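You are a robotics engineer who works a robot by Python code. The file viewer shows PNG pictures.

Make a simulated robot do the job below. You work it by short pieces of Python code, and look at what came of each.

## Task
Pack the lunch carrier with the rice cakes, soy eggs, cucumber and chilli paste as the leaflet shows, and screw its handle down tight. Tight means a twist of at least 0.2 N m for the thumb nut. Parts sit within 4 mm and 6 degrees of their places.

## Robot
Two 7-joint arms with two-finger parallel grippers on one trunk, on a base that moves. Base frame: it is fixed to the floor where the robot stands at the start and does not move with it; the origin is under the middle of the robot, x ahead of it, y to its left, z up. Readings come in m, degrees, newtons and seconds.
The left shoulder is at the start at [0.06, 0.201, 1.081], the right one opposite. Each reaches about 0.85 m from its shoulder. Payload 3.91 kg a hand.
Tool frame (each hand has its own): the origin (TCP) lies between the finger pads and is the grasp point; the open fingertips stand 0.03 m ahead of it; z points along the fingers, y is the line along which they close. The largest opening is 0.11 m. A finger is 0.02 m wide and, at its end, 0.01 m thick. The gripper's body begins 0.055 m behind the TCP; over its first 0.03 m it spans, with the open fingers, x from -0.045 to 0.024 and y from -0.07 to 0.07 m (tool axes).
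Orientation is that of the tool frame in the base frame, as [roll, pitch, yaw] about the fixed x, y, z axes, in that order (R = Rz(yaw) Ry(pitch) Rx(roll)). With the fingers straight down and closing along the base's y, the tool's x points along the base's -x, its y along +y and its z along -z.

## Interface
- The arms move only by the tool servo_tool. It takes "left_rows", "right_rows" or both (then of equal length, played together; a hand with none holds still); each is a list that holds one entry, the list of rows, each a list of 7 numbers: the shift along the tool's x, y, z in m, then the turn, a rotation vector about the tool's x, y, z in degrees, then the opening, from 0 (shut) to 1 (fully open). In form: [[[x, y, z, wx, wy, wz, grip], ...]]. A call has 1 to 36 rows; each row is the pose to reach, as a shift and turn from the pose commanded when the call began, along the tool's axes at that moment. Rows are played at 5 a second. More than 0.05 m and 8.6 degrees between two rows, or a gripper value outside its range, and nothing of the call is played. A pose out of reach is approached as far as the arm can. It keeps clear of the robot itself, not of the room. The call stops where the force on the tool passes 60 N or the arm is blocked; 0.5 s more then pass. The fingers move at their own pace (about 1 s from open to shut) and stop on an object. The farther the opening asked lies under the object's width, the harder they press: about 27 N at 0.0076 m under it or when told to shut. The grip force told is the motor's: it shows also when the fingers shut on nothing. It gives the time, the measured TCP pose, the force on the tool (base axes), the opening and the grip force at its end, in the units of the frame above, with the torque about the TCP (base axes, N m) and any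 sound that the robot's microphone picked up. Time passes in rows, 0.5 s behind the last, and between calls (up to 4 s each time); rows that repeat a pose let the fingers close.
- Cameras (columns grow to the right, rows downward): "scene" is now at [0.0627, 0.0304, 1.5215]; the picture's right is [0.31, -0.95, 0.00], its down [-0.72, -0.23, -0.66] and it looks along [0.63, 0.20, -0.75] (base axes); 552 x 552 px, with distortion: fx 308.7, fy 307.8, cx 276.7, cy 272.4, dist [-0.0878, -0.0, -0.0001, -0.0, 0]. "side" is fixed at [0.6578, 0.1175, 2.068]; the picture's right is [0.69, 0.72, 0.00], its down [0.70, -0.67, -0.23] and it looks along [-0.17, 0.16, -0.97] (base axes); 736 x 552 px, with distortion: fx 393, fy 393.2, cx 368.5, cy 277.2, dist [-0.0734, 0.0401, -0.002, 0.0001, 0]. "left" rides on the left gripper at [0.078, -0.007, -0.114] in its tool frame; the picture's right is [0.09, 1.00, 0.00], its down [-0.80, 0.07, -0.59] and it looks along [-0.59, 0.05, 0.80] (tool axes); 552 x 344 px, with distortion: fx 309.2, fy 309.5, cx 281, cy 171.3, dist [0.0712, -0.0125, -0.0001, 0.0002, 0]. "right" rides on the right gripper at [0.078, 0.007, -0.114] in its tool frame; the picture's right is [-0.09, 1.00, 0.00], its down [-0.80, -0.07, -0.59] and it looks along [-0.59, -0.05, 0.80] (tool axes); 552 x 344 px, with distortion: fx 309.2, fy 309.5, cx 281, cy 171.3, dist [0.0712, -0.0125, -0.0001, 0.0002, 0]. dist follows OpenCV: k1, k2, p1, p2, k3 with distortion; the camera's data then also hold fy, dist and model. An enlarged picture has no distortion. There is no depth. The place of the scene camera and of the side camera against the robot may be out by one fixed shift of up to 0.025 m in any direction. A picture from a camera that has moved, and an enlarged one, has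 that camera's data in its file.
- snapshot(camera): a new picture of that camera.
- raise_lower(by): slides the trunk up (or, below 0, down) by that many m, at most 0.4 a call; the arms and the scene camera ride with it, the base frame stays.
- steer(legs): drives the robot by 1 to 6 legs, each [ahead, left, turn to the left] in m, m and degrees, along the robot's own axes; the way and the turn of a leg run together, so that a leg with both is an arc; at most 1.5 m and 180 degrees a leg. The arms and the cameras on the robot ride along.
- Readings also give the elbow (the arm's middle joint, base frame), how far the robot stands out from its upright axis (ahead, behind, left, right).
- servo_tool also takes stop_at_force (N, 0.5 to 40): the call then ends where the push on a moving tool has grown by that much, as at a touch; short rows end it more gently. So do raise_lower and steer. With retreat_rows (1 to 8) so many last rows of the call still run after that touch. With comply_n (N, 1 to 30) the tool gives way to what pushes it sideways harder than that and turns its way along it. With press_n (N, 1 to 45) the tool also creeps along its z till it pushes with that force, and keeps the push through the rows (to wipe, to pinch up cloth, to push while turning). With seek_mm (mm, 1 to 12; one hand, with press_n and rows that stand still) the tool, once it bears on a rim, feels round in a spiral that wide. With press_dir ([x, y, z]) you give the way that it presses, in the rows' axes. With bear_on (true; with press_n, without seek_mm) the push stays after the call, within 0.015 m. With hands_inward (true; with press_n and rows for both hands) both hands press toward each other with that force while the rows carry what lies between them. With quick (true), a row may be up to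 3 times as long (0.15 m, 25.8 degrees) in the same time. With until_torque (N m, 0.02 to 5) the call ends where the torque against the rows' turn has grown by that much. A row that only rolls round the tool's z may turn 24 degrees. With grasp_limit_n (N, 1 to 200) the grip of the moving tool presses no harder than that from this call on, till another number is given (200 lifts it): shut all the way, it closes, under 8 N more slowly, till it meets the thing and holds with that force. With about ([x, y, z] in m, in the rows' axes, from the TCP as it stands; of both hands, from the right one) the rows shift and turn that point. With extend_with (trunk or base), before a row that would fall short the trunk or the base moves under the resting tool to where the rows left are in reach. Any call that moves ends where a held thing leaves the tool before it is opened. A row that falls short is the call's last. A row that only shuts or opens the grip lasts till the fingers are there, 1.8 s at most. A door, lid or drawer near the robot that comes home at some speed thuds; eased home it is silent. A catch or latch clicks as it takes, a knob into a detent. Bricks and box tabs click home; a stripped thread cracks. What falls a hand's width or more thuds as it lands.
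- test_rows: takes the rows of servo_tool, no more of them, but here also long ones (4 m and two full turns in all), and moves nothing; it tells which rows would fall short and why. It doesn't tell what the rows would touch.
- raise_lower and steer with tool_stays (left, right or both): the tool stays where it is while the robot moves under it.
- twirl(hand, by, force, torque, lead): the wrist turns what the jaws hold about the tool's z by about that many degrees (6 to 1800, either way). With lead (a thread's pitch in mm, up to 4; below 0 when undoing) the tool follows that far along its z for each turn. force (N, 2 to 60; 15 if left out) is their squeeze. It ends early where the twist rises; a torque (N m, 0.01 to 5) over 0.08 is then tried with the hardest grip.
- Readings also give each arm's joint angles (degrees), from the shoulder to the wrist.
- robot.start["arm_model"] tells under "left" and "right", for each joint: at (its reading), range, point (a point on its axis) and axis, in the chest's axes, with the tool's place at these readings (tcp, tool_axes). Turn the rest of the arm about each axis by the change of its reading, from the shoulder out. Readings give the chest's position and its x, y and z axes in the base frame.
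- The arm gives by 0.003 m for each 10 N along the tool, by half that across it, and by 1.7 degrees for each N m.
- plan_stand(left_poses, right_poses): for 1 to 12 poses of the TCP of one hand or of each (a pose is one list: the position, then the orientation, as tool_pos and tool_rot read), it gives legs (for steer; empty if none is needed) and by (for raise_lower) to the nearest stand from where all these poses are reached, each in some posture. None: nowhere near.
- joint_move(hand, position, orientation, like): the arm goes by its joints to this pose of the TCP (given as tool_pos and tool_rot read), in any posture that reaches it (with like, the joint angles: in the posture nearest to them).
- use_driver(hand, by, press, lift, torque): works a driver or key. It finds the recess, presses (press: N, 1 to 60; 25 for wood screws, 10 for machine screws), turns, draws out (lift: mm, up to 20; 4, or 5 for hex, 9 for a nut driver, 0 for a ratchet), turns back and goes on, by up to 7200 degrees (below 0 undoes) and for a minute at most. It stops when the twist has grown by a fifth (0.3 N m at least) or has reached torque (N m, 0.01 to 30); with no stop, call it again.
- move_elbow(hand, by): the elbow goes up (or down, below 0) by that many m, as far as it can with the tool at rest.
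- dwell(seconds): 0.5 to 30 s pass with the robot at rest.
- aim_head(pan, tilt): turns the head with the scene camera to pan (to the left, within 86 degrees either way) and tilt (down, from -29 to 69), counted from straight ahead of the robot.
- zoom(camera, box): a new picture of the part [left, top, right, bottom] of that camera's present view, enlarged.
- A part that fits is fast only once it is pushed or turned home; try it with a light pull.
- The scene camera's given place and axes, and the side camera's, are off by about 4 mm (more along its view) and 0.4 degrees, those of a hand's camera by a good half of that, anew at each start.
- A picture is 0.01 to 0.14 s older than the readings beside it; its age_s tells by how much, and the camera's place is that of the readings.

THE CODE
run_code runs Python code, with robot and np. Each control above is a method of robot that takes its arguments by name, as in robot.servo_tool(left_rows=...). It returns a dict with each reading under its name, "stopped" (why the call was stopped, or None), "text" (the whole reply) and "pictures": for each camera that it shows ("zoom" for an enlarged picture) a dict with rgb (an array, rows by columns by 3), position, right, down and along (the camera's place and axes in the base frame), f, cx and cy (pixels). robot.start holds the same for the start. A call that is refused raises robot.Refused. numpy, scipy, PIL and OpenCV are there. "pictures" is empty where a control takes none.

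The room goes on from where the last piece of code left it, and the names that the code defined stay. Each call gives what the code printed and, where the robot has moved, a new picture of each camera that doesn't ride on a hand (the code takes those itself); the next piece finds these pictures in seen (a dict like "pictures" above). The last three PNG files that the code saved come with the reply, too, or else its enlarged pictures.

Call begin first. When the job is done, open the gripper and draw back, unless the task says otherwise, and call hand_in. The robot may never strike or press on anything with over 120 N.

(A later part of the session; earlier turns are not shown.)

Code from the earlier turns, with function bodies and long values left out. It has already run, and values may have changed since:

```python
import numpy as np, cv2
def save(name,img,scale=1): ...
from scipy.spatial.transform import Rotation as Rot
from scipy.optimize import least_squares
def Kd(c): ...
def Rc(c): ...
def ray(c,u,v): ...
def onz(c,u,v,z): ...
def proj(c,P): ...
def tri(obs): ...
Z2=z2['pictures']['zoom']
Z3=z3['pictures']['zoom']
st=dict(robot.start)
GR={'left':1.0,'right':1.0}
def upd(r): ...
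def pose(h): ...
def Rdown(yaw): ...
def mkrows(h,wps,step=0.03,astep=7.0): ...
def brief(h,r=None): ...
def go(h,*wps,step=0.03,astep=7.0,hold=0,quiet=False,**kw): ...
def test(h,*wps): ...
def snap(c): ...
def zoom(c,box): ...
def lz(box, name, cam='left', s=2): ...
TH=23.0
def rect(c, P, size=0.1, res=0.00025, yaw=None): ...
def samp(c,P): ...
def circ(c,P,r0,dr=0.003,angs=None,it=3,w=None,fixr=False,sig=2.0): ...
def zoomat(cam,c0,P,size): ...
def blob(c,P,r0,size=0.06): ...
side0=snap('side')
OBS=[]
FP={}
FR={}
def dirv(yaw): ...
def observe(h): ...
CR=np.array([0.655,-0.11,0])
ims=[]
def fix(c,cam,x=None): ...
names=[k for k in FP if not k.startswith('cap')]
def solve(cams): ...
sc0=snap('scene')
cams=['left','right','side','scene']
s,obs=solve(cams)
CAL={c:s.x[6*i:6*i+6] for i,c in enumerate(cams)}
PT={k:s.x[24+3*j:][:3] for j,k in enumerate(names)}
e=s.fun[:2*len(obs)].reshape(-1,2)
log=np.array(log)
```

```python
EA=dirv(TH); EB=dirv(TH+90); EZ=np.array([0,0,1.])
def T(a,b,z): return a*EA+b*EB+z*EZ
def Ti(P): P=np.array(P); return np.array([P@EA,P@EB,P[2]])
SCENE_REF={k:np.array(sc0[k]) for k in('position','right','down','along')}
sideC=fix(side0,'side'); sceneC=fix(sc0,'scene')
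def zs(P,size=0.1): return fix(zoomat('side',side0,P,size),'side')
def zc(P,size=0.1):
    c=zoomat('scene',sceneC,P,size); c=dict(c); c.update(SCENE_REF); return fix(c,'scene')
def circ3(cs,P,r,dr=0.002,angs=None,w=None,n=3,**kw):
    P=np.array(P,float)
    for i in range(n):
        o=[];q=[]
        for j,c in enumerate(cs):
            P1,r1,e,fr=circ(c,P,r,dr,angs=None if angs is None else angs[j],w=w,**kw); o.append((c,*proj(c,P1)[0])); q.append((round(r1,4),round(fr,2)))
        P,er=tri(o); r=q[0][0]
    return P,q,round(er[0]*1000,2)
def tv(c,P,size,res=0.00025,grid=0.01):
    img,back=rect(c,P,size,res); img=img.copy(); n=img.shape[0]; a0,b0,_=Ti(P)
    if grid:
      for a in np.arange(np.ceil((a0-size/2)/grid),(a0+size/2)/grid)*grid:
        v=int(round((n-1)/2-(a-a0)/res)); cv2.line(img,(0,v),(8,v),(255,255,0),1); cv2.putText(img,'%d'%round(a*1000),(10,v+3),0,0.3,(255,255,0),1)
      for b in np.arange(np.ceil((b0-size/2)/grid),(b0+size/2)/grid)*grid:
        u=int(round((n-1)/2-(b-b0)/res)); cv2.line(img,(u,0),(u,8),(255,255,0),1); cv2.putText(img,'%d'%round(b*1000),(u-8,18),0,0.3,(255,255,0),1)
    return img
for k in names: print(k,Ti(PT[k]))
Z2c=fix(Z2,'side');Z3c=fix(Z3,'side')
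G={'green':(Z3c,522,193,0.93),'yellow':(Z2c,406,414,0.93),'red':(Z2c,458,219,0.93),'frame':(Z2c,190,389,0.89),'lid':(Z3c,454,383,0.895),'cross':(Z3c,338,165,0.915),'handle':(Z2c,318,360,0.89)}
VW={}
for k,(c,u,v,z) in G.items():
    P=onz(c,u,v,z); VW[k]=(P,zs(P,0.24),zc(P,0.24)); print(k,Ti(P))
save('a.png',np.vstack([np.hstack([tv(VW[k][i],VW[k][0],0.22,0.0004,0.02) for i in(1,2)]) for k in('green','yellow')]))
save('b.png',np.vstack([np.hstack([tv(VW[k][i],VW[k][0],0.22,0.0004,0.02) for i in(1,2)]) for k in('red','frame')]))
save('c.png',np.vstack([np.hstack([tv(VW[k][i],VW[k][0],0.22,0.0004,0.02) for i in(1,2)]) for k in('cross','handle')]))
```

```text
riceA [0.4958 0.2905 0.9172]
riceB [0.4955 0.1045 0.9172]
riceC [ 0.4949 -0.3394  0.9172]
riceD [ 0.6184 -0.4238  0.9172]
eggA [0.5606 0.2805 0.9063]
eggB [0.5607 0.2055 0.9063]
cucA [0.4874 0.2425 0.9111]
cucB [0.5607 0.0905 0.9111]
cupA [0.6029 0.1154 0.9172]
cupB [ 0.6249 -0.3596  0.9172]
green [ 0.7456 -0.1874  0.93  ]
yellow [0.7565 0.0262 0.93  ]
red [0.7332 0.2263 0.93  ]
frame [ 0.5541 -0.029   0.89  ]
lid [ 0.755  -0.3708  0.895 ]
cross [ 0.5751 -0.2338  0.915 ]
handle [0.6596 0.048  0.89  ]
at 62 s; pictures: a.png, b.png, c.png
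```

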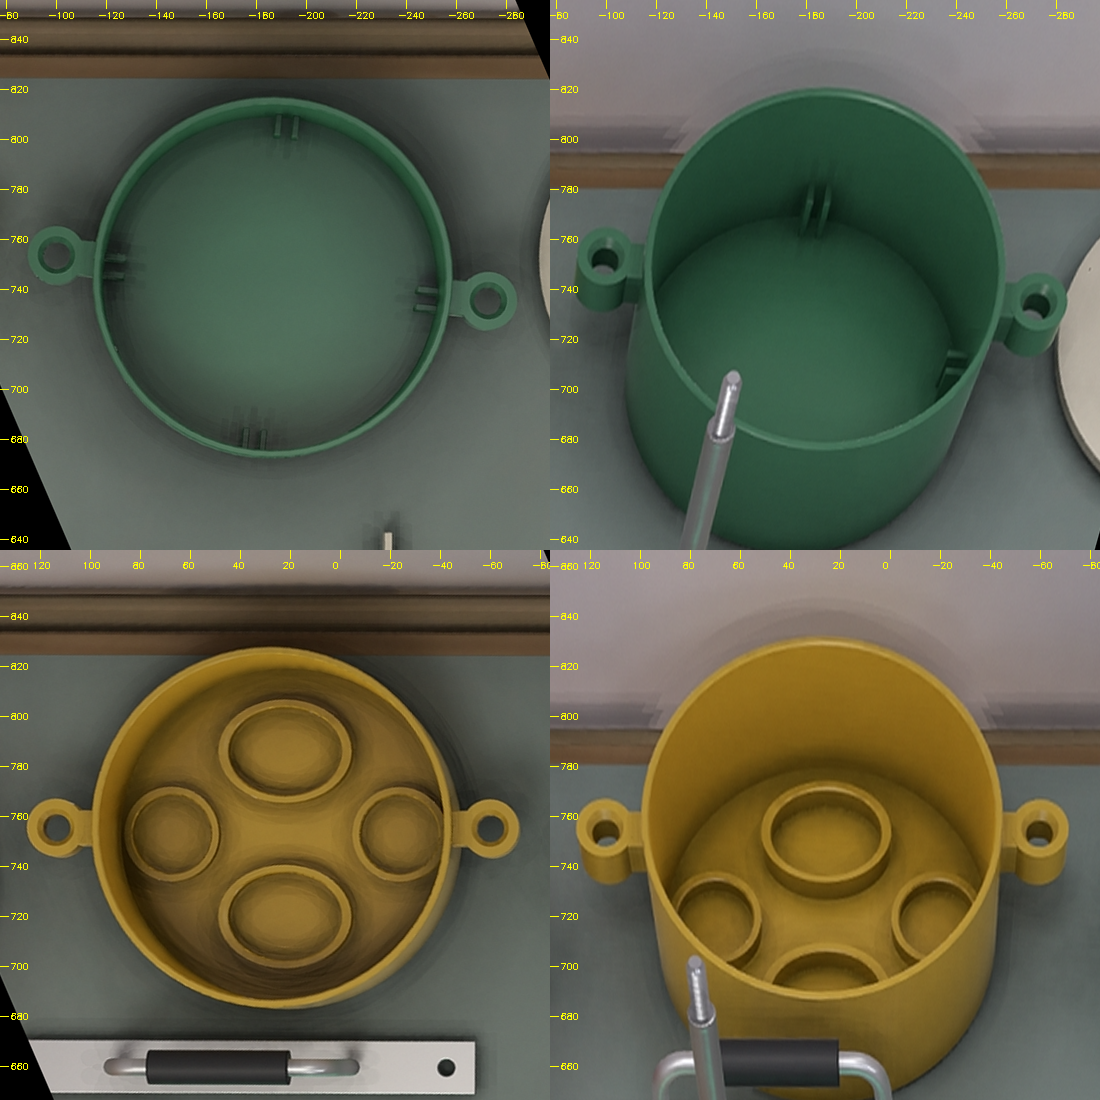

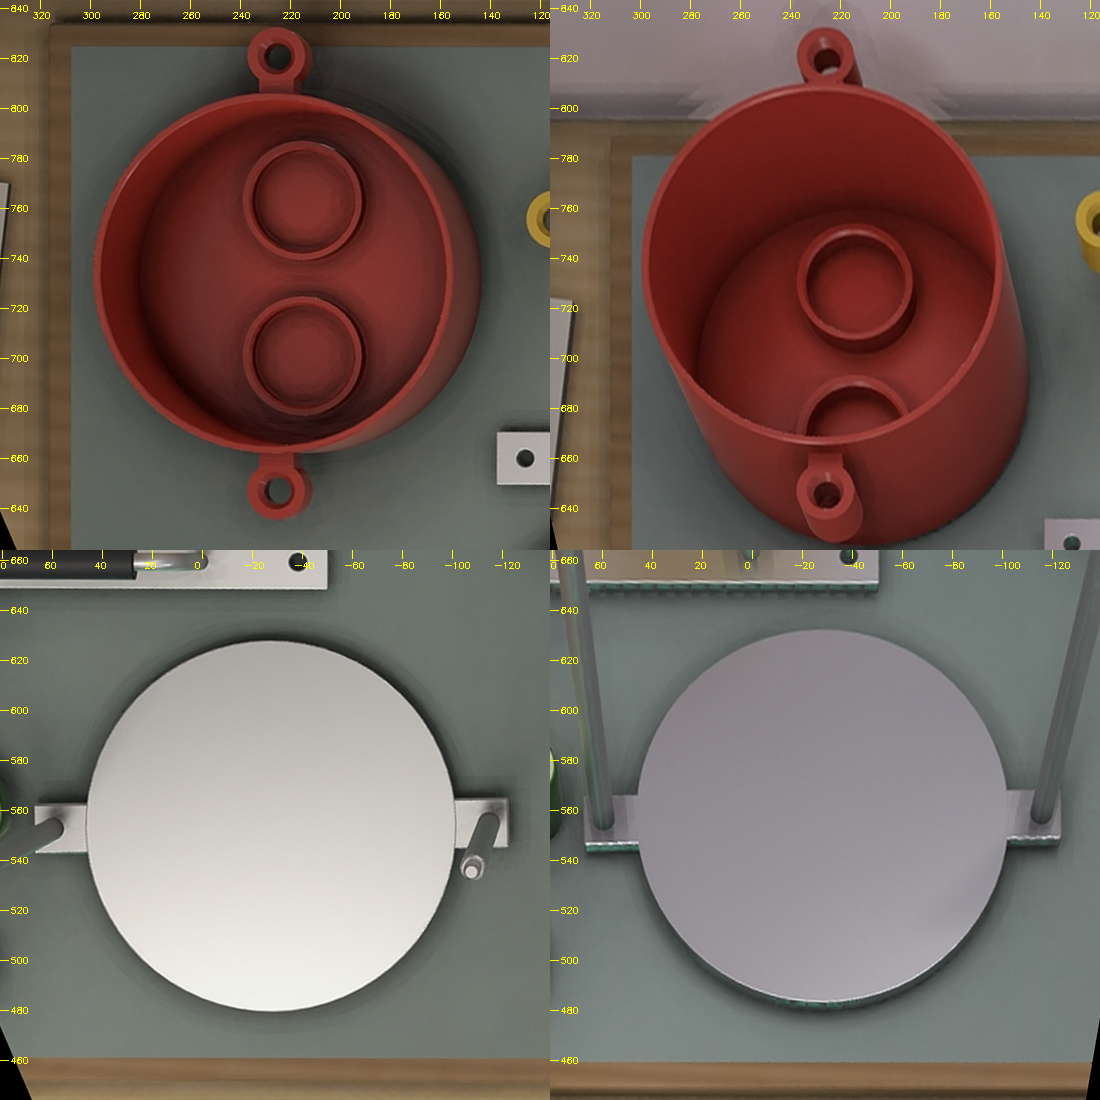

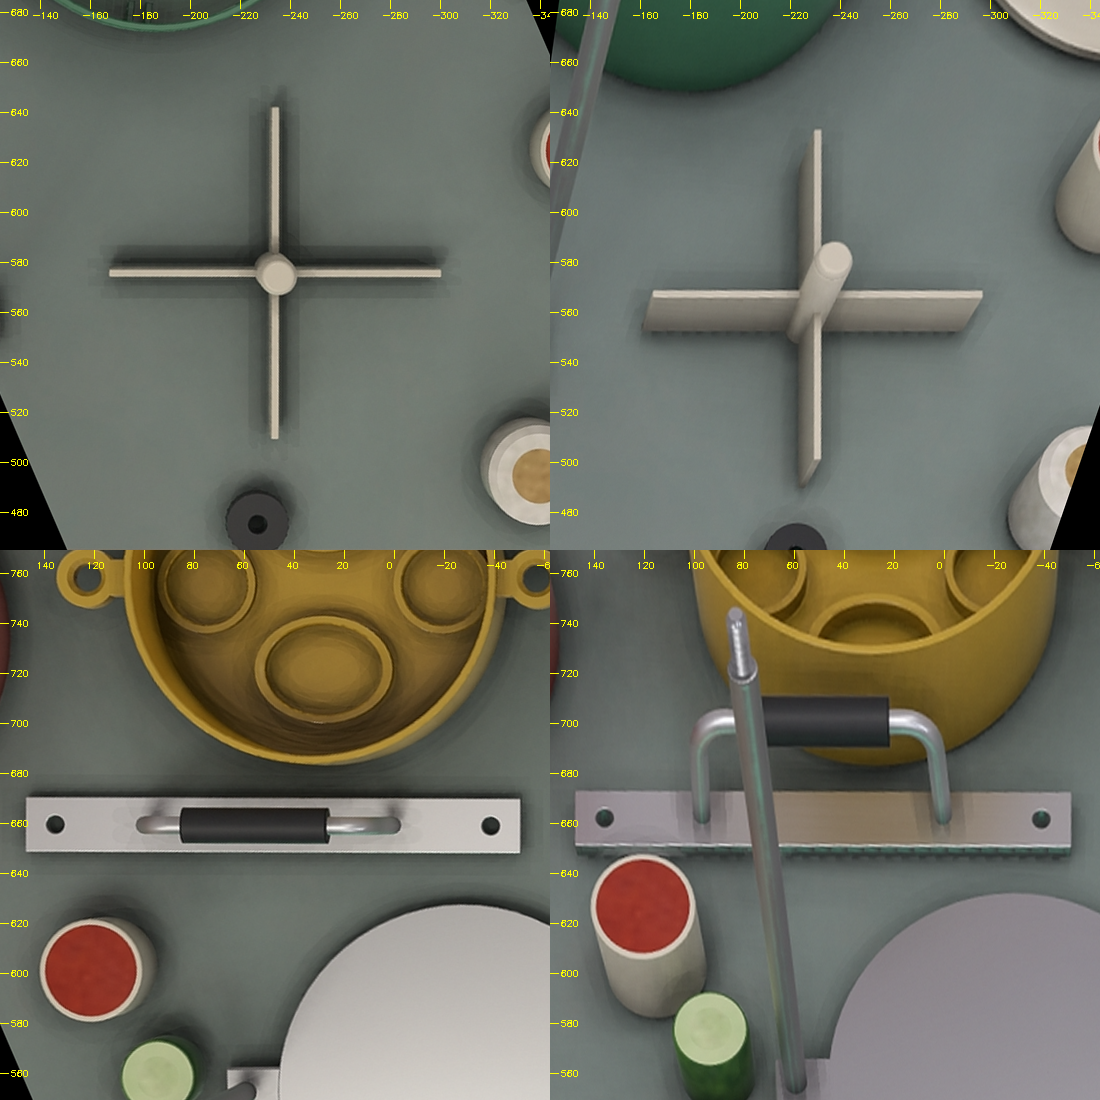

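```python
M={}
def m3(k,a,b,z,r,size=0.1,**kw):
    P=T(a,b,z); cs=[zs(P,size),zc(P,size)]
    P,q,e=circ3(cs,P,r,**kw); M[k]=P; print(k,Ti(P),q,e); return cs
m3('green',0.7456,-0.1874,0.934,0.072,0.2,dr=0.001)
m3('yellow',0.7565,0.0262,0.934,0.072,0.2,dr=0.001)
m3('red',0.7332,0.2263,0.934,0.072,0.2,dr=0.001)
m3('gE1',0.7535,-0.1005,0.930,0.0116,dr=0.0015); m3('gE2',0.7355,-0.273,0.930,0.0116,dr=0.0015)
m3('yE1',0.756,0.113,0.930,0.0116,dr=0.0015); m3('yE2',0.7555,-0.060,0.930,0.0116,dr=0.0015)
m3('rE1',0.8205,0.2255,0.930,0.0116,dr=0.0015); m3('rE2',0.647,0.2255,0.930,0.0116,dr=0.0015)
m3('frame',0.5545,-0.028,0.894,0.074,0.2)
m3('hH1',0.6595,0.1355,0.893,0.0037,dr=0.0015); m3('hH2',0.659,-0.0385,0.893,0.0037,dr=0.0015)
m3('lid',0.755,-0.3708,0.897,0.072,0.2,dr=0.003)
P=onz(Z3c,248,116,0.899); print(Ti(P)); P=onz(Z3c,178,322,0.899); print(Ti(P))
P=onz(Z3c,233,329,0.897); print(Ti(P)); P=onz(Z2c,212,179,0.897); print(Ti(P))
cs1=[zs(T(0.553,0.059,1.05),0.05),zc(T(0.553,0.059,1.05),0.05),zs(T(0.555,-0.115,1.05),0.05),zc(T(0.555,-0.115,1.05),0.05)]
save('a.png',np.hstack([tv(c,T(0.554,b,1.05),0.05,0.0001,0.005) for c,b in zip(cs1[:2],(0.059,0.059))]))
save('b.png',np.hstack([tv(c,T(0.554,b,1.05),0.05,0.0001,0.005) for c,b in zip(cs1[2:],(-0.115,-0.115))]))
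save('c.png',np.hstack([tv(VW['lid'][i],T(0.755,-0.3708,0.915),0.22,0.0004,0.02) for i in(1,2)]))
```

```text
green [ 0.7445 -0.1863  0.9348] [(np.float64(0.0715), 0.92), (np.float64(0.0703), 0.66)] 0.05
yellow [0.7553 0.0272 0.9335] [(np.float64(0.0718), 0.96), (np.float64(0.0719), 0.97)] 0.16
red [0.7338 0.2259 0.9333] [(np.float64(0.0718), 0.97), (np.float64(0.072), 0.93)] 0.07
gE1 [ 0.7533 -0.0999  0.9302] [(np.float64(0.0116), 0.91), (np.float64(0.0115), 0.88)] 0.23
gE2 [ 0.7353 -0.273   0.9301] [(np.float64(0.0115), 0.86), (np.float64(0.0115), 0.89)] 0.1
yE1 [0.7556 0.1143 0.9299] [(np.float64(0.0115), 0.94), (np.float64(0.0115), 0.93)] 0.22
yE2 [ 0.755  -0.0598  0.93  ] [(np.float64(0.0118), 0.86), (np.float64(0.0115), 0.96)] 0.01
rE1 [0.821  0.2259 0.9296] [(np.float64(0.0115), 0.91), (np.float64(0.0115), 0.8)] 0.09
rE2 [0.6469 0.226  0.9297] [(np.float64(0.0115), 0.89), (np.float64(0.0115), 0.92)] 0.13
frame [ 0.5541 -0.0279  0.8945] [(np.float64(0.0737), 0.94), (np.float64(0.074), 0.97)] 0.06
hH1 [0.6598 0.1353 0.8926] [(np.float64(0.0036), 1.0), (np.float64(0.0036), 1.0)] 0.19
hH2 [ 0.6592 -0.0386  0.8927] [(np.float64(0.0037), 1.0), (np.float64(0.0036), 1.0)] 0.06
lid [ 0.7549 -0.3696  0.8941] [(np.float64(0.0719), 1.0), (np.float64(0.0719), 0.98)] 0.1
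[ 0.4736 -0.2277  0.899 ]
[ 0.4951 -0.4241  0.899 ]
[ 0.5451 -0.4096  0.897 ]
[0.4878 0.1773 0.897 ]
at 62 s; pictures: a.png, b.png, c.png
```

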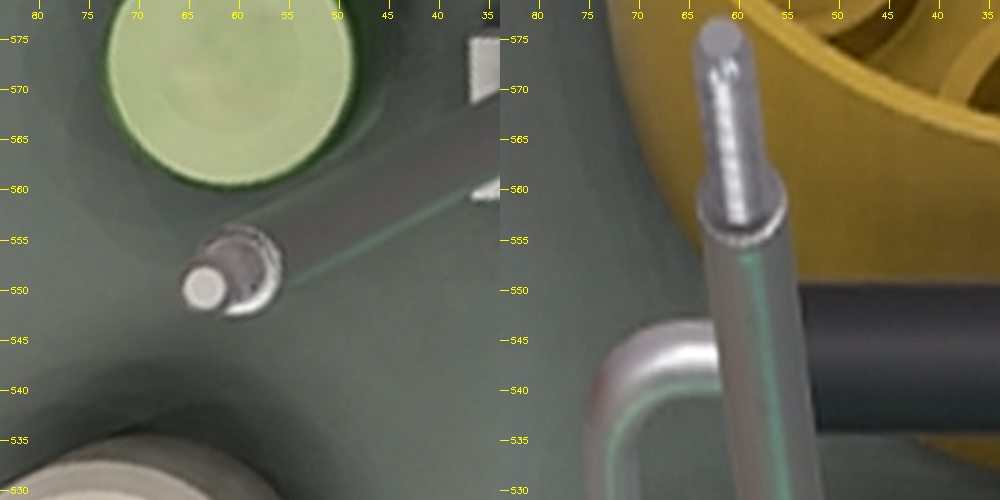

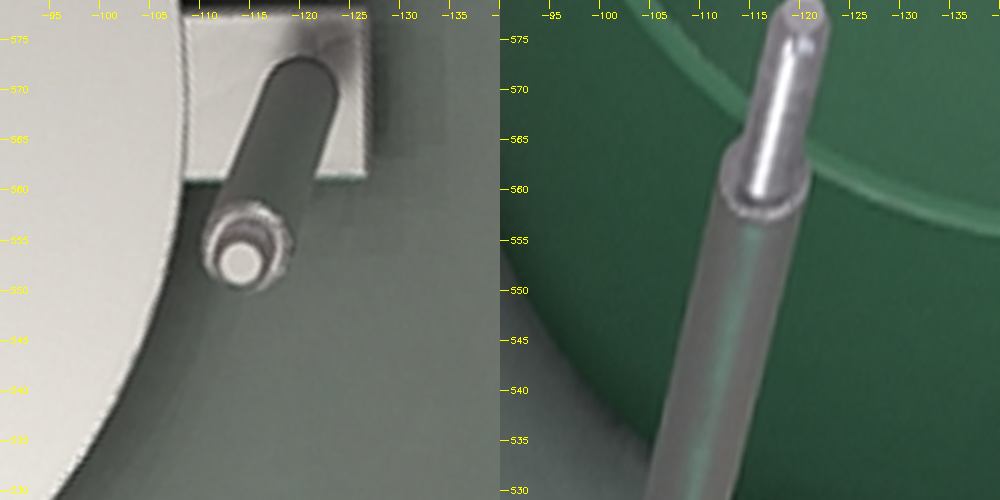

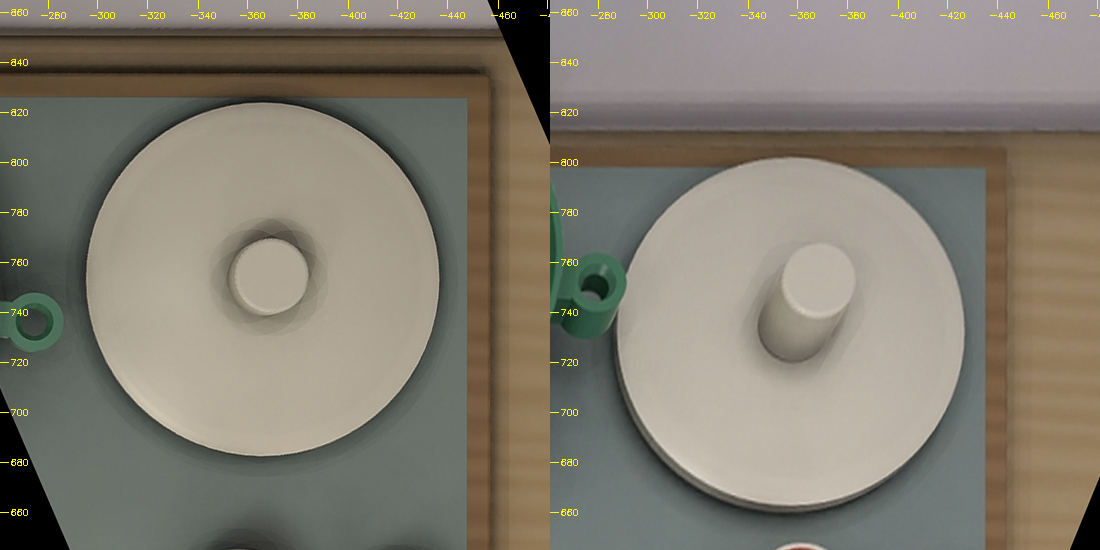

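```python
def pick(cs,P,size,res,uvs):
    o=[]
    for c,(u,v) in zip(cs,uvs):
        n=int(round(size/res)); Pp=np.array(P)-(v-(n-1)/2)*res*EA-(u-(n-1)/2)*res*EB; o.append((c,*proj(c,Pp)[0]))
    return tri(o)
for nm,cs,b,uv in [('tipL',cs1[:2],0.059,[(204,288),(221,37)]),('shL',cs1[:2],0.059,[(239,270),(242,202)]),('tipR',cs1[2:],-0.115,[(240,262),(301,10)]),('shR',cs1[2:],-0.115,[(246,246),(264,178)])]:
    P,e=pick(cs,T(0.554,b,1.05),0.05,0.0001,uv); M[nm]=P; print(nm,Ti(P),e)
m3('tipL',*Ti(M['tipL']),0.002,0.05,dr=0.0008);m3('tipR',*Ti(M['tipR']),0.002,0.05,dr=0.0008)
n1=m3('nutA',0.4736,-0.2277,0.899,0.0036,0.05,dr=0.0015); n2=m3('nutB',0.4951,-0.4241,0.899,0.0036,0.05,dr=0.0015)
m3('capB',0.5451,-0.4096,0.898,0.0235,dr=0.0015);m3('capA',0.4878,0.1773,0.898,0.0235,dr=0.0015)
m3('knob',0.755,-0.3696,0.913,0.015,dr=0.0015)
m3('post',0.5751,-0.2338,0.921,0.006,0.05,dr=0.0015)
# mat corner, cross tips
P,e=pick(VW['red'][1:],VW['red'][0],0.22,0.0004,[(71,47),(632-550,155)]); print('mat',Ti(P),e)
P,e=pick(VW['cross'][1:],VW['cross'][0],0.22,0.0004,[(275,107),(818-550,130)]); print('blade',Ti(P),e)
P,e=pick(VW['cross'][1:],VW['cross'][0],0.22,0.0004,[(441,273),(982-550,294)]); print('blade',Ti(P),e)
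P,e=pick(VW['cross'][1:],VW['cross'][0],0.22,0.0004,[(109,273),(653-550,294)]); print('blade',Ti(P),e)
P,e=pick(VW['cross'][1:],VW['cross'][0],0.22,0.0004,[(275,439),(818-550,459)]); print('blade',Ti(P),e)
P,e=pick(VW['handle'][1:],VW['handle'][0],0.22,0.0004,[(329,825-550),(889-550,721-550)]); print('grip end',Ti(P),e)
save('a.png',np.vstack([np.hstack([tv(c,M[k],0.05,0.0001,0.005) for c in n]) for k,n in(('nutA',n1),('nutB',n2))]))
cs=[zs(M['yE2'],0.05),zc(M['yE2'],0.05)]; save('b.png',np.hstack([tv(c,M['yE2'],0.05,0.0001,0.005) for c in cs]))
P=T(0.807,-0.193,0.905); cs=[zs(P,0.05),zc(P,0.05)]; save('c.png',np.hstack([tv(c,P,0.05,0.0001,0.005) for c in cs]))
```

```text
tipL [0.5525 0.0589 1.0715] [1.334960348501215e-06, 1.3349603484926056e-06]
shL [0.5526 0.0589 1.056 ] [8.929107431344113e-05, 8.929107431343416e-05]
tipR [ 0.5551 -0.1148  1.0715] [0.00010481284682638752, 0.00010481284682642026]
shR [ 0.555  -0.1149  1.056 ] [4.376754670979986e-05, 4.3767546709785187e-05]
tipL [0.5526 0.059  1.0716] [(np.float64(0.002), 1.0), (np.float64(0.002), 0.93)] 0.1
tipR [ 0.555  -0.1149  1.0716] [(np.float64(0.002), 1.0), (np.float64(0.002), 0.88)] 0.05
nutA [ 0.4728 -0.2278  0.9002] [(np.float64(0.0039), 1.0), (np.float64(0.0034), 0.98)] 0.06
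nutB [ 0.4949 -0.4244  0.9002] [(np.float64(0.0039), 1.0), (np.float64(0.0033), 1.0)] 0.06
capB [ 0.5452 -0.4091  0.8973] [(np.float64(0.0237), 1.0), (np.float64(0.0237), 1.0)] 0.11
capA [0.4874 0.1772 0.8972] [(np.float64(0.0236), 0.99), (np.float64(0.0237), 1.0)] 0.12
knob [ 0.7549 -0.3697  0.9129] [(np.float64(0.0148), 0.92), (np.float64(0.0149), 0.93)] 0.14
post [ 0.5746 -0.2345  0.9241] [(np.float64(0.0068), 0.84), (np.float64(0.0063), 0.93)] 0.12
mat [0.8301 0.3246 0.8887] [9.046053534054843e-05, 9.046053534022194e-05]
blade [ 0.6419 -0.2348  0.9052] [0.00012952548945958508, 0.00012952548945957936]
blade [ 0.575  -0.3016  0.9054] [6.605504263582852e-05, 6.605504263580314e-05]
blade [ 0.575  -0.1678  0.9055] [3.6541924322833925e-05, 3.6541924322835904e-05]
blade [ 0.508  -0.2348  0.9054] [9.487869937176931e-05, 9.487869937176704e-05]
grip end [0.6595 0.0201 0.9319] [0.0004269236372715799, 0.00042692363727160994]
at 62 s; pictures: a.png, b.png, c.png
```

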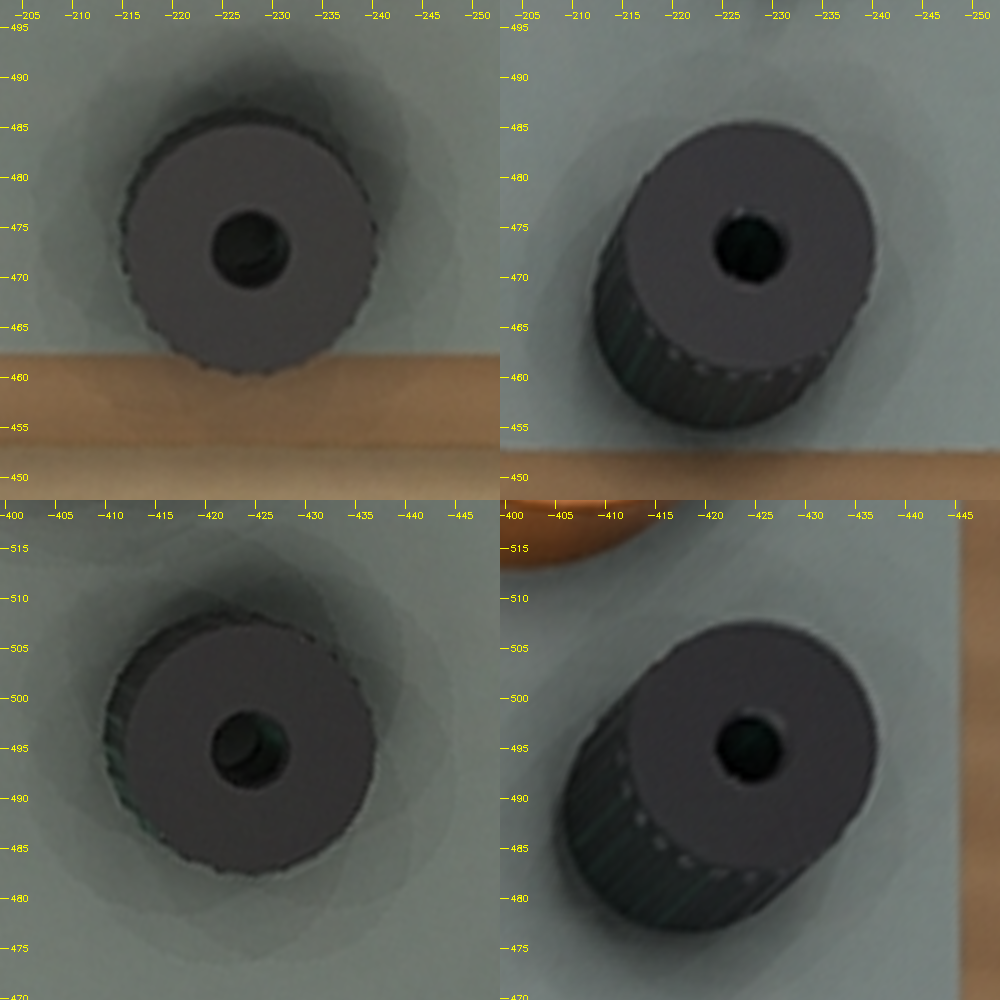

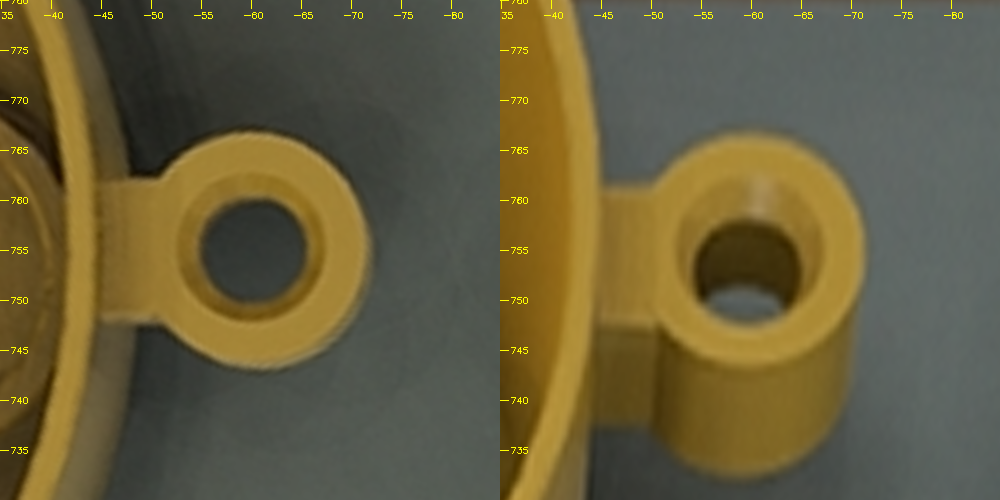

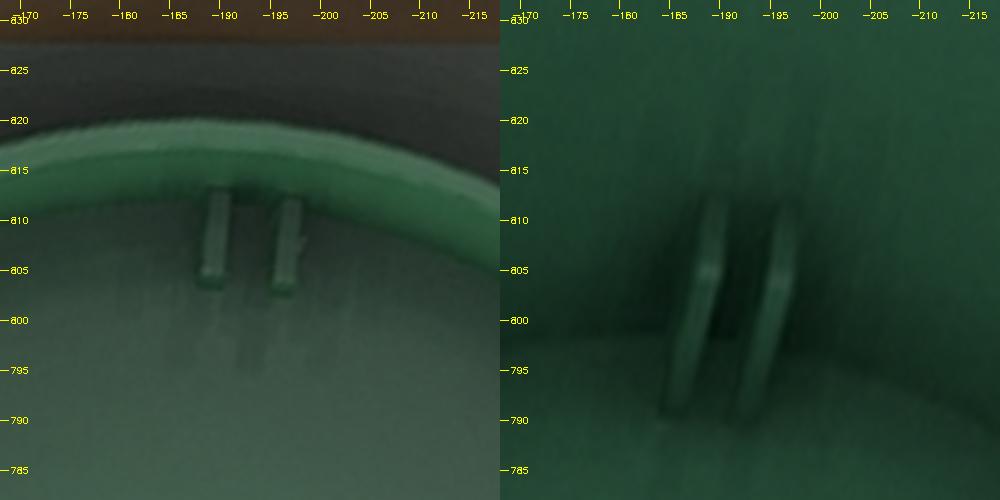

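```python
CMD={h:pose(h) for h in('left','right')}
CAMOFF={'left':np.array([0.078,-0.007,-0.114]),'right':np.array([0.078,0.007,-0.114])}
for h in CAMOFF:
    d={tuple(o[2]['position']):o[1][1].inv().apply(o[2]['position']-o[1][0]) for o in OBS if o[0]==h}
    print(h,np.mean(list(d.values()),0),len(d))
def mkrows(h,wps,step=0.03,astep=7.0):
    p0,Q0=CMD[h]; rows=[]; p,Q,g=p0,Q0,GR[h]
    for wp in wps:
        p1=np.array(wp[0],float) if wp[0] is not None else p
        Q1=wp[1] if len(wp)>1 and wp[1] is not None else Q
        g1=wp[2] if len(wp)>2 and wp[2] is not None else g
        rv=(Q.inv()*Q1).as_rotvec()
        n=int(max(1,np.ceil(np.linalg.norm(p1-p)/step-1e-6),np.ceil(np.degrees(np.linalg.norm(rv))/astep)))
        for i in range(1,n+1):
            t=i/n; pp=p+(p1-p)*t; QQ=Q*Rot.from_rotvec(rv*t)
            rows.append([*map(float,Q0.inv().apply(pp-p0)),*map(float,(Q0.inv()*QQ).as_rotvec(degrees=True)),float(g1)])
        p,Q,g=p1,Q1,g1
    mkrows.end=(p,Q)
    return rows
MEAS={}
def meas(h):
    p,Q=pose(h); c=snap(h); p2=np.array(c['position'])-Q.apply(CAMOFF[h]); MEAS[h]=((p+p2)/2,Q); return MEAS[h]
def brief(h,r=None):
    p,Q=MEAS.get(h,pose(h)); x=Q.apply([-1,0,0]); z=Q.apply([0,0,1])
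    F=np.array(st[h+'_force'],float); Tq=np.array(st[h+'_torque'],float)
    ex=[l for l in st['text'].split('\n') if any(w in l.lower() for w in('sound','short','heard','click','thud','left the','mean'))]
    print(h,'abz',Ti(p),'yaw %.1f'%(np.degrees(np.arctan2(x[1],x[0]))-TH),'tilt',np.round(np.degrees(Ti(z)[:2]),1),'F',np.round(Ti(F),1),'T',np.round(Ti(Tq),2),'gap',st[h+'_finger_gap'],'gf',st[h+'_grasp_force'],'chest %.4f'%st['chest position'][2],'STOP '+str(st['stopped']) if st.get('stopped') else '',*ex)
def go(h,*wps,step=0.03,astep=7.0,hold=1,quiet=False,gain=0.35,**kw):
    rows=mkrows(h,wps,step,astep); pe,Qe=mkrows.end; rows+= [rows[-1]]*hold
    assert len(rows)<=36,len(rows)
    r=upd(robot.servo_tool(**{h+'_rows':[rows]},**kw)); GR[h]=rows[-1][6]
    p,Q=meas(h)
    if r.get('stopped') or np.linalg.norm(p-pe)>0.004 or 'press_n' in kw or 'comply_n' in kw: CMD[h]=(p,Q)
    else: CMD[h]=(pe+gain*(p-pe),Qe*Rot.from_rotvec(min(1,gain*2)*(Qe.inv()*Q).as_rotvec()))
    if not quiet: brief(h,r)
    return r
def RT(y): return Rdown(TH+y)
def up(h,dz,**kw): return go(h,(CMD[h][0]+[0,0,dz],),**kw)
def grip(h,w,n=3,**kw): return go(h,(None,None,w/0.11),hold=n,gain=0,**kw)
FC=(M['tipL']+M['tipR'])/2; FC[2]=0.8945
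def eyaw(e1,e2): d=Ti(e1-e2); return np.degrees(np.arctan2(-d[0],d[1]))
FY=eyaw(M['tipL'],M['tipR']); print('frame',Ti(FC),FY)
gc=(M['gE1']+M['gE2'])/2; gy=eyaw(M['gE1'],M['gE2']); print(Ti(gc),gy)
for s_ in(90,-90):
    pg=gc-0.0704*dirv(TH+gy); pg[2]=0.94
    pf=FC-0.0704*dirv(TH+FY)
    print(s_,test('right',(pg+[0,0,0.12],RT(gy+s_)),(pg,),(pg+[0,0,0.18],),(pf+[0,0,0.23],RT(FY+s_)),(pf+[0,0,0.05],)))
```

```text
left [ 0.0777 -0.0064 -0.1138] 6
right [ 0.0778  0.0068 -0.1144] 7
frame [ 0.5538 -0.0279  0.8945] 0.8066915392260268
[ 0.7443 -0.1864  0.9301] -5.938773897647171
90 right hand would fall short: row 1, 2, 3, 4 (row 1: joint 4 at its end (1 is at the shoulder); short by 0.087 m and 14.0 degrees; another posture of the arm reaches the last pose; with extend_with the robot looks for a place from which the rows are in reach)
-90 right hand would fall short: row 1, 2, 3, 4 (row 1: joint 4 at its end (1 is at the shoulder); short by 0.088 m and 17.0 degrees; another posture of the arm reaches the last pose; with extend_with the robot looks for a place from which the rows are in reach)
at 62 s; pictures: scene, side
```

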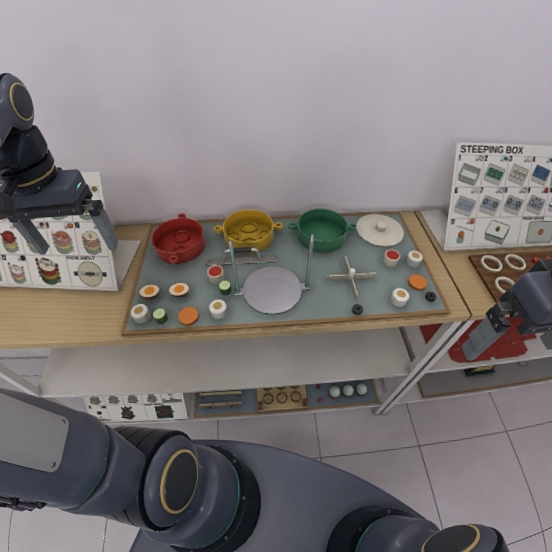

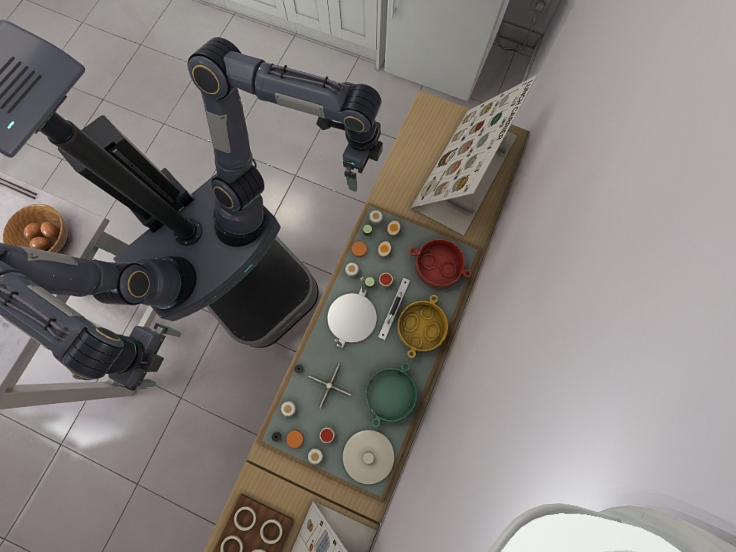

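```python
r=upd(robot.steer(legs=[[0,0,23],[0.11,-0.07,0]])); print(r['text'])
r=upd(robot.aim_head(pan=3,tilt=55))
CMD={h:meas(h) for h in('left','right')}
```

```text
time_s: 65.1
left_tool_pos: [0.2307, 0.5117, 1.1996]
left_tool_rot: [-180.0, 0.2, -134.5]
left_force: [0.3, -0.3, -0.2]
left_torque: [0.02, 0.03, 0.01]
left_finger_gap: 0.1101
left_grasp_force: 0.0
left_joint angles: [11.4, -6.8, -13.4, 86.6, -19.6, 90.9, -4.2]
left_elbow: [0.0264, 0.273, 1.3966]
right_tool_pos: [0.5103, -0.0774, 1.1986]
right_tool_rot: [179.8, 0.1, -133.9]
right_force: [1.0, -0.5, -0.3]
right_torque: [-0.02, 0.03, 0.02]
right_finger_gap: 0.1101
right_grasp_force: 0.2
right_joint angles: [46.6, -8.5, 61.5, 99.6, -11.8, 89.2, -8.2]
right_elbow: [0.2617, -0.2719, 1.4074]
trunk travel left (down, up): [-0.524, 0.066]
robot x, y, heading: [0.1236, -0.0179, 23.0]
stands out: [0.377, 0.287, 0.519, 0.347]
chest position: [0.1298, -0.0201, 1.0806]
chest axes: [[0.9205, 0.3908, -0.0012], [-0.3908, 0.9205, -0.0002], [0.001, 0.0007, 1.0]]
head pan, tilt: [18.0, 49.9]
at 66 s; pictures: scene, side
```

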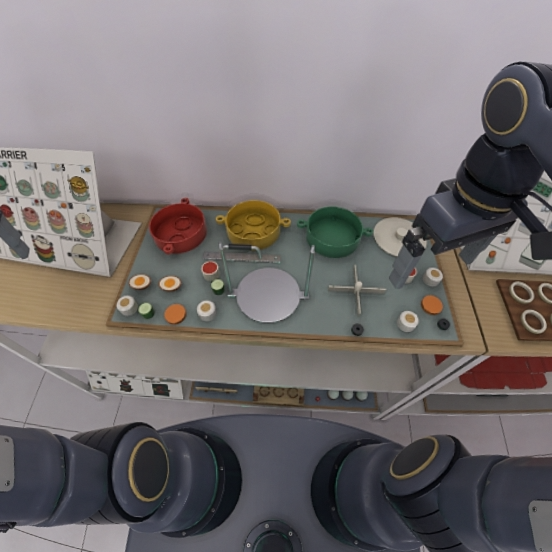

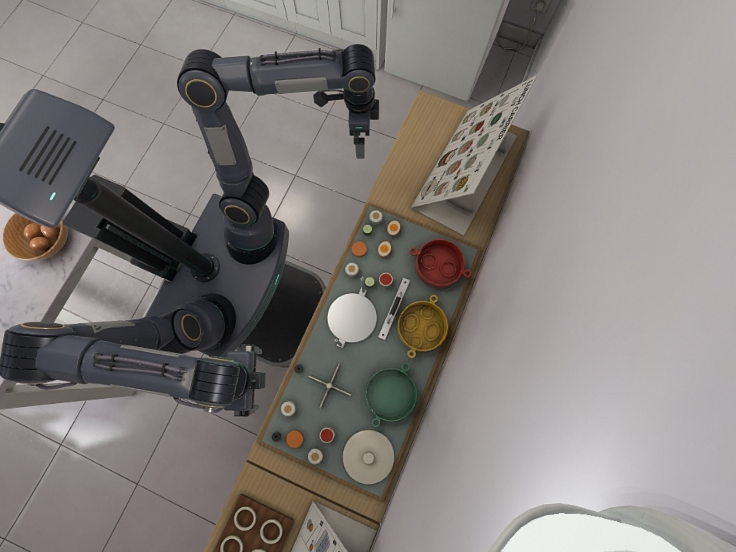

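```python
STILL={k:(PT[k],{'ric':0.011,'egg':0.013,'cuc':0.0138,'cup':0.0179}[k[:3]]) for k in names}
STILL.update({'capA':(M['capA'],0.0237),'capB':(M['capB'],0.0237),'knob':(M['knob'],0.0149),'hH1':(M['hH1'],0.0036),'hH2':(M['hH2'],0.0036),'yE1':(M['yE1'],0.0115),'yE2':(M['yE2'],0.0115),'rE1':(M['rE1'],0.0115),'rE2':(M['rE2'],0.0115)})
def setpose(c,ref): d=dict(c); d.update({k:ref[k] for k in('position','right','down','along')}); return d
def regist(cam,c0,coarse=False,verbose=True,prior=(0.004,0.006),keys=None):
    # c0: picture with a best-guess pose; returns it with a pose fitted to still features
    o=[]
    for k,(P,r0) in STILL.items():
        if keys is not None and k not in keys: continue
        if (P-c0['position'])@c0['along']<0.05: continue
        u,v=proj(c0,P)[0]; H,W=c0['rgb'].shape[:2]
        if not(20<u<W-20 and 12<v<(H-12 if cam=='scene' else 200)): continue
        if coarse and k[:3] not in('ric','egg','cuc','cup'): continue
        cz=setpose(zoomat(cam,c0,P,0.08),c0)
        P1=blob(cz,P,r0,size=2*r0+0.03) if coarse else P
        P1,r,e,fr=circ(cz,P1,r0,0.0018)
        if fr>0.85 and abs(r-r0)<0.0007: o.append((k,cz,proj(cz,P1)[0],P))
    def res(x):
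        out=[]
        for k,c,uv,P in o:
            cc=fix(c,cam,x); w=ray(cc,*uv); v=P-cc['position']; e=(v-w*(v@w))@Rc(cc); out+=[e[0]*1000,e[1]*1000]
        return np.array(out+list(0.1*x[:3]/prior[0])+list(0.1*x[3:]/prior[1]))
    s=least_squares(res,np.zeros(6),loss='soft_l1',f_scale=0.2,x_scale=0.001)
    if verbose: print('reg',cam,len(o),'shift',np.round(s.x[:3]*1000,1),'rot',np.round(np.degrees(s.x[3:]),2),'rms %.2f'%np.sqrt(np.mean(s.fun[:2*len(o)]**2)) if o else '')
    return fix(c0,cam,s.x)
sceneC=regist('scene',fix(snap('scene'),'scene'),coarse=True,prior=(0.01,0.02)); sceneC=regist('scene',sceneC)
def zc(P,size=0.1): return setpose(zoomat('scene',sceneC,P,size),sceneC)
def handcheck(h):
    c0=fix(snap(h),h); out=[]
    for k,(P,r0) in STILL.items():
        if k[:3] not in('ric','egg','cuc','cup','cap','kno'): continue
        if (P-c0['position'])@c0['along']<0.05: continue
        u,v=proj(c0,P)[0]
        if not(25<u<527 and 20<v<190): continue
        cz=fix(zoomat(h,c0,P,0.07),h)
        P1=blob(cz,P,r0,size=2*r0+0.03); P1,r,e,fr=circ(cz,P1,r0,0.002)
        if fr>0.85 and abs(r-r0)<0.001: out.append(Ti(P1-P)[:2]*1000); print('  ',k,np.round(out[-1],1),round((r-r0)*1000,2),end=';')
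    print(); return np.mean(out,0) if out else None
for a,b,z,y in[(0.52,-0.37,1.08,0),(0.58,-0.32,1.08,-85)]:
    go('right',(T(a,b,z),RT(y)),hold=2); print(handcheck('right'))
for a,b,z,y in[(0.47,0.22,1.10,0),(0.53,0.26,1.10,-80)]:
    go('left',(T(a,b,z),RT(y)),hold=2); print(handcheck('left'))
```

```text
reg scene 9 shift [ 2.7 -0.6 -1.3] rot [-0.   -0.03  0.01] rms 0.07
reg scene 17 shift [-0.7  1.1 -0.1] rot [ 0.1   0.05 -0.01] rms 0.15
right abz [ 0.5198 -0.3695  1.0801] yaw 0.1 tilt [-0.   0.2] F [-0.3 -0.7  0. ] T [0.04 0.01 0.01] gap 0.1101 gf 0.1 chest 1.0801  left_mean force: [0.22, -0.32, 0.03] right_mean force: [0.24, -0.24, -0.38]
   riceC [-0.9  1.7] 0.02;   riceD [-0.5  1.4] 0.0;   cupB [-0.5  1.7] 0.12;   capB [-0.9  1.5] 0.06;
[-0.6951  1.5901]
right abz [ 0.5808 -0.3206  1.0799] yaw -85.2 tilt [-0.2 -0.3] F [0.2 0.  0.4] T [ 0.01 -0.   -0.02] gap 0.1101 gf 0.0 chest 1.0798  left_mean force: [0.48, -0.18, -0.01] right_mean force: [0.2, 0.41, -0.39]
   riceC [-0.2  0.4] -0.0;   riceD [0.  0.2] 0.0;   cupB [-0.   0.4] 0.09;   capB [-0.1  0.5] 0.05;   knob [-0.3  0.9] 0.13;
[-0.1219  0.4771]
left abz [0.4714 0.221  1.1003] yaw -0.1 tilt [-0.  -0.2] F [ 0.2  0.8 -0.4] T [-0.02  0.02  0.01] gap 0.1101 gf 0.1 chest 1.0798  left_mean force: [0.19, 0.15, -0.11] right_mean force: [-0.3, 0.0, 0.05]
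   riceA [0.1 0.3] -0.07;   riceB [0.2 0.7] -0.06;   eggA [0.6 0.3] -0.04;   eggB [0.4 0.4] -0.04;   cucA [0.1 0.4] 0.02;   cupA [0.4 0.2] 0.05;   capA [0.1 0.7] -0.0;
[0.2743 0.441 ]
left abz [0.529  0.2607 1.1006] yaw -80.0 tilt [0.  0.3] F [ 0.5 -1.   0.4] T [ 0.02 -0.05  0.04] gap 0.1101 gf 0.0 chest 1.0798  left_mean force: [0.22, 0.02, 0.1] right_mean force: [0.09, 0.04, -0.05]
   riceB [-0.4  0.1] 0.03;   eggA [-0.  1.] -0.04;   eggB [-0.2  0.7] 0.01;   cucA [-0.4  0.9] 0.08;   cucB [-0.3 -0.2] 0.15;   cupA [-0.1  0.1] 0.11;   capA [-0.4  0.9] 0.12;
[-0.2539  0.4988]
at 77 s; pictures: scene, side, 317_zoom.png, 318_zoom.png, 319_zoom.png
```

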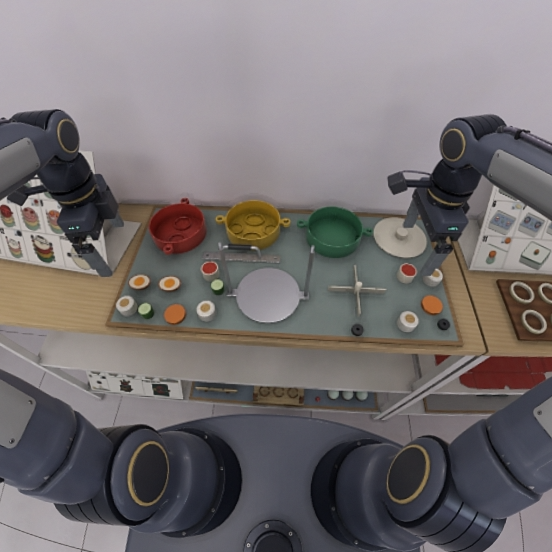

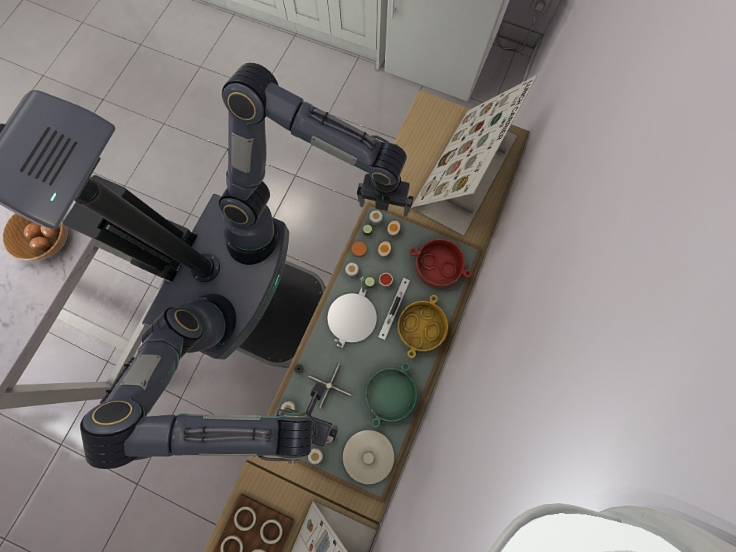

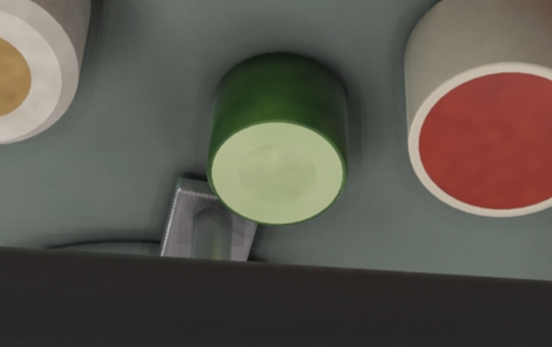

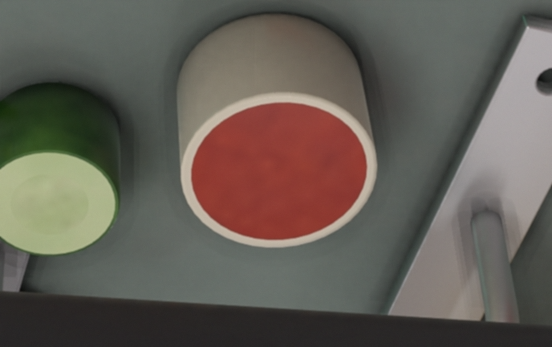

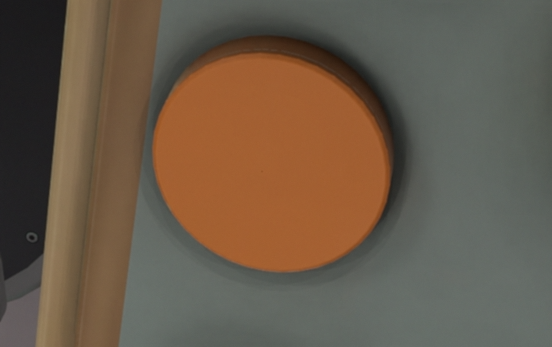

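```python
def brief(h,r=None):
    p,Q=MEAS.get(h,pose(h)); x=Q.apply([-1,0,0]); z=Q.apply([0,0,1])
    F=np.array(st[h+'_force'],float); Tq=np.array(st[h+'_torque'],float)
    if r is not None and h+'_mean force' in r: F=np.array(r[h+'_mean force'],float)
    ex=[l for l in st['text'].split('\n') if any(w in l.lower() for w in('sound','short','heard','click','thud','left the'))]
    print(h,'abz',Ti(p),'yaw %.1f'%(np.degrees(np.arctan2(x[1],x[0]))-TH),'tilt',np.round(np.degrees(Ti(z)[:2]),1),'F',np.round(Ti(F),1),'T',np.round(Ti(Tq),2),'gap',st[h+'_finger_gap'],'gf',st[h+'_grasp_force'],'ch %.4f'%st['chest position'][2],'STOP '+str(st['stopped']) if st.get('stopped') else '',*ex)
def hv(h,name='a.png',s=1.5):
    c=snap(h); save(name,c['rgb'][:230][::-1,::-1],s); return fix(c,h)
go('left',(T(0.42,0.28,1.16),RT(0)))
pg=gc-0.0704*dirv(TH+gy); pg[2]=0.9415; Qg=RT(gy-90); pf=FC-0.0704*dirv(TH+FY)
print(test('right',(pg+[0,0,0.12],Qg),(pg,),(pg+[0,0,0.18],),(pf+[0,0,0.23],RT(FY-90)),(pf+[0,0,0.05],)))
go('right',(pg+[0,0,0.12],Qg,0.024/0.11),(pg+[0,0,0.035],),hold=2)
c=hv('right')
```

```text
left abz [0.4213 0.2806 1.1594] yaw 0.0 tilt [-0.1  0.1] F [-0.4 -0.  -0.6] T [-0.04  0.01 -0.03] gap 0.1101 gf 0.0 ch 1.0798 
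every row is in reach
right abz [ 0.6753 -0.1776  0.9762] yaw -95.9 tilt [0.2 0.1] F [ 0.1 -0.2 -0.3] T [0. 0. 0.] gap 0.0241 gf 0.2 ch 1.0810
at 82 s; pictures: scene, side, a.png
```

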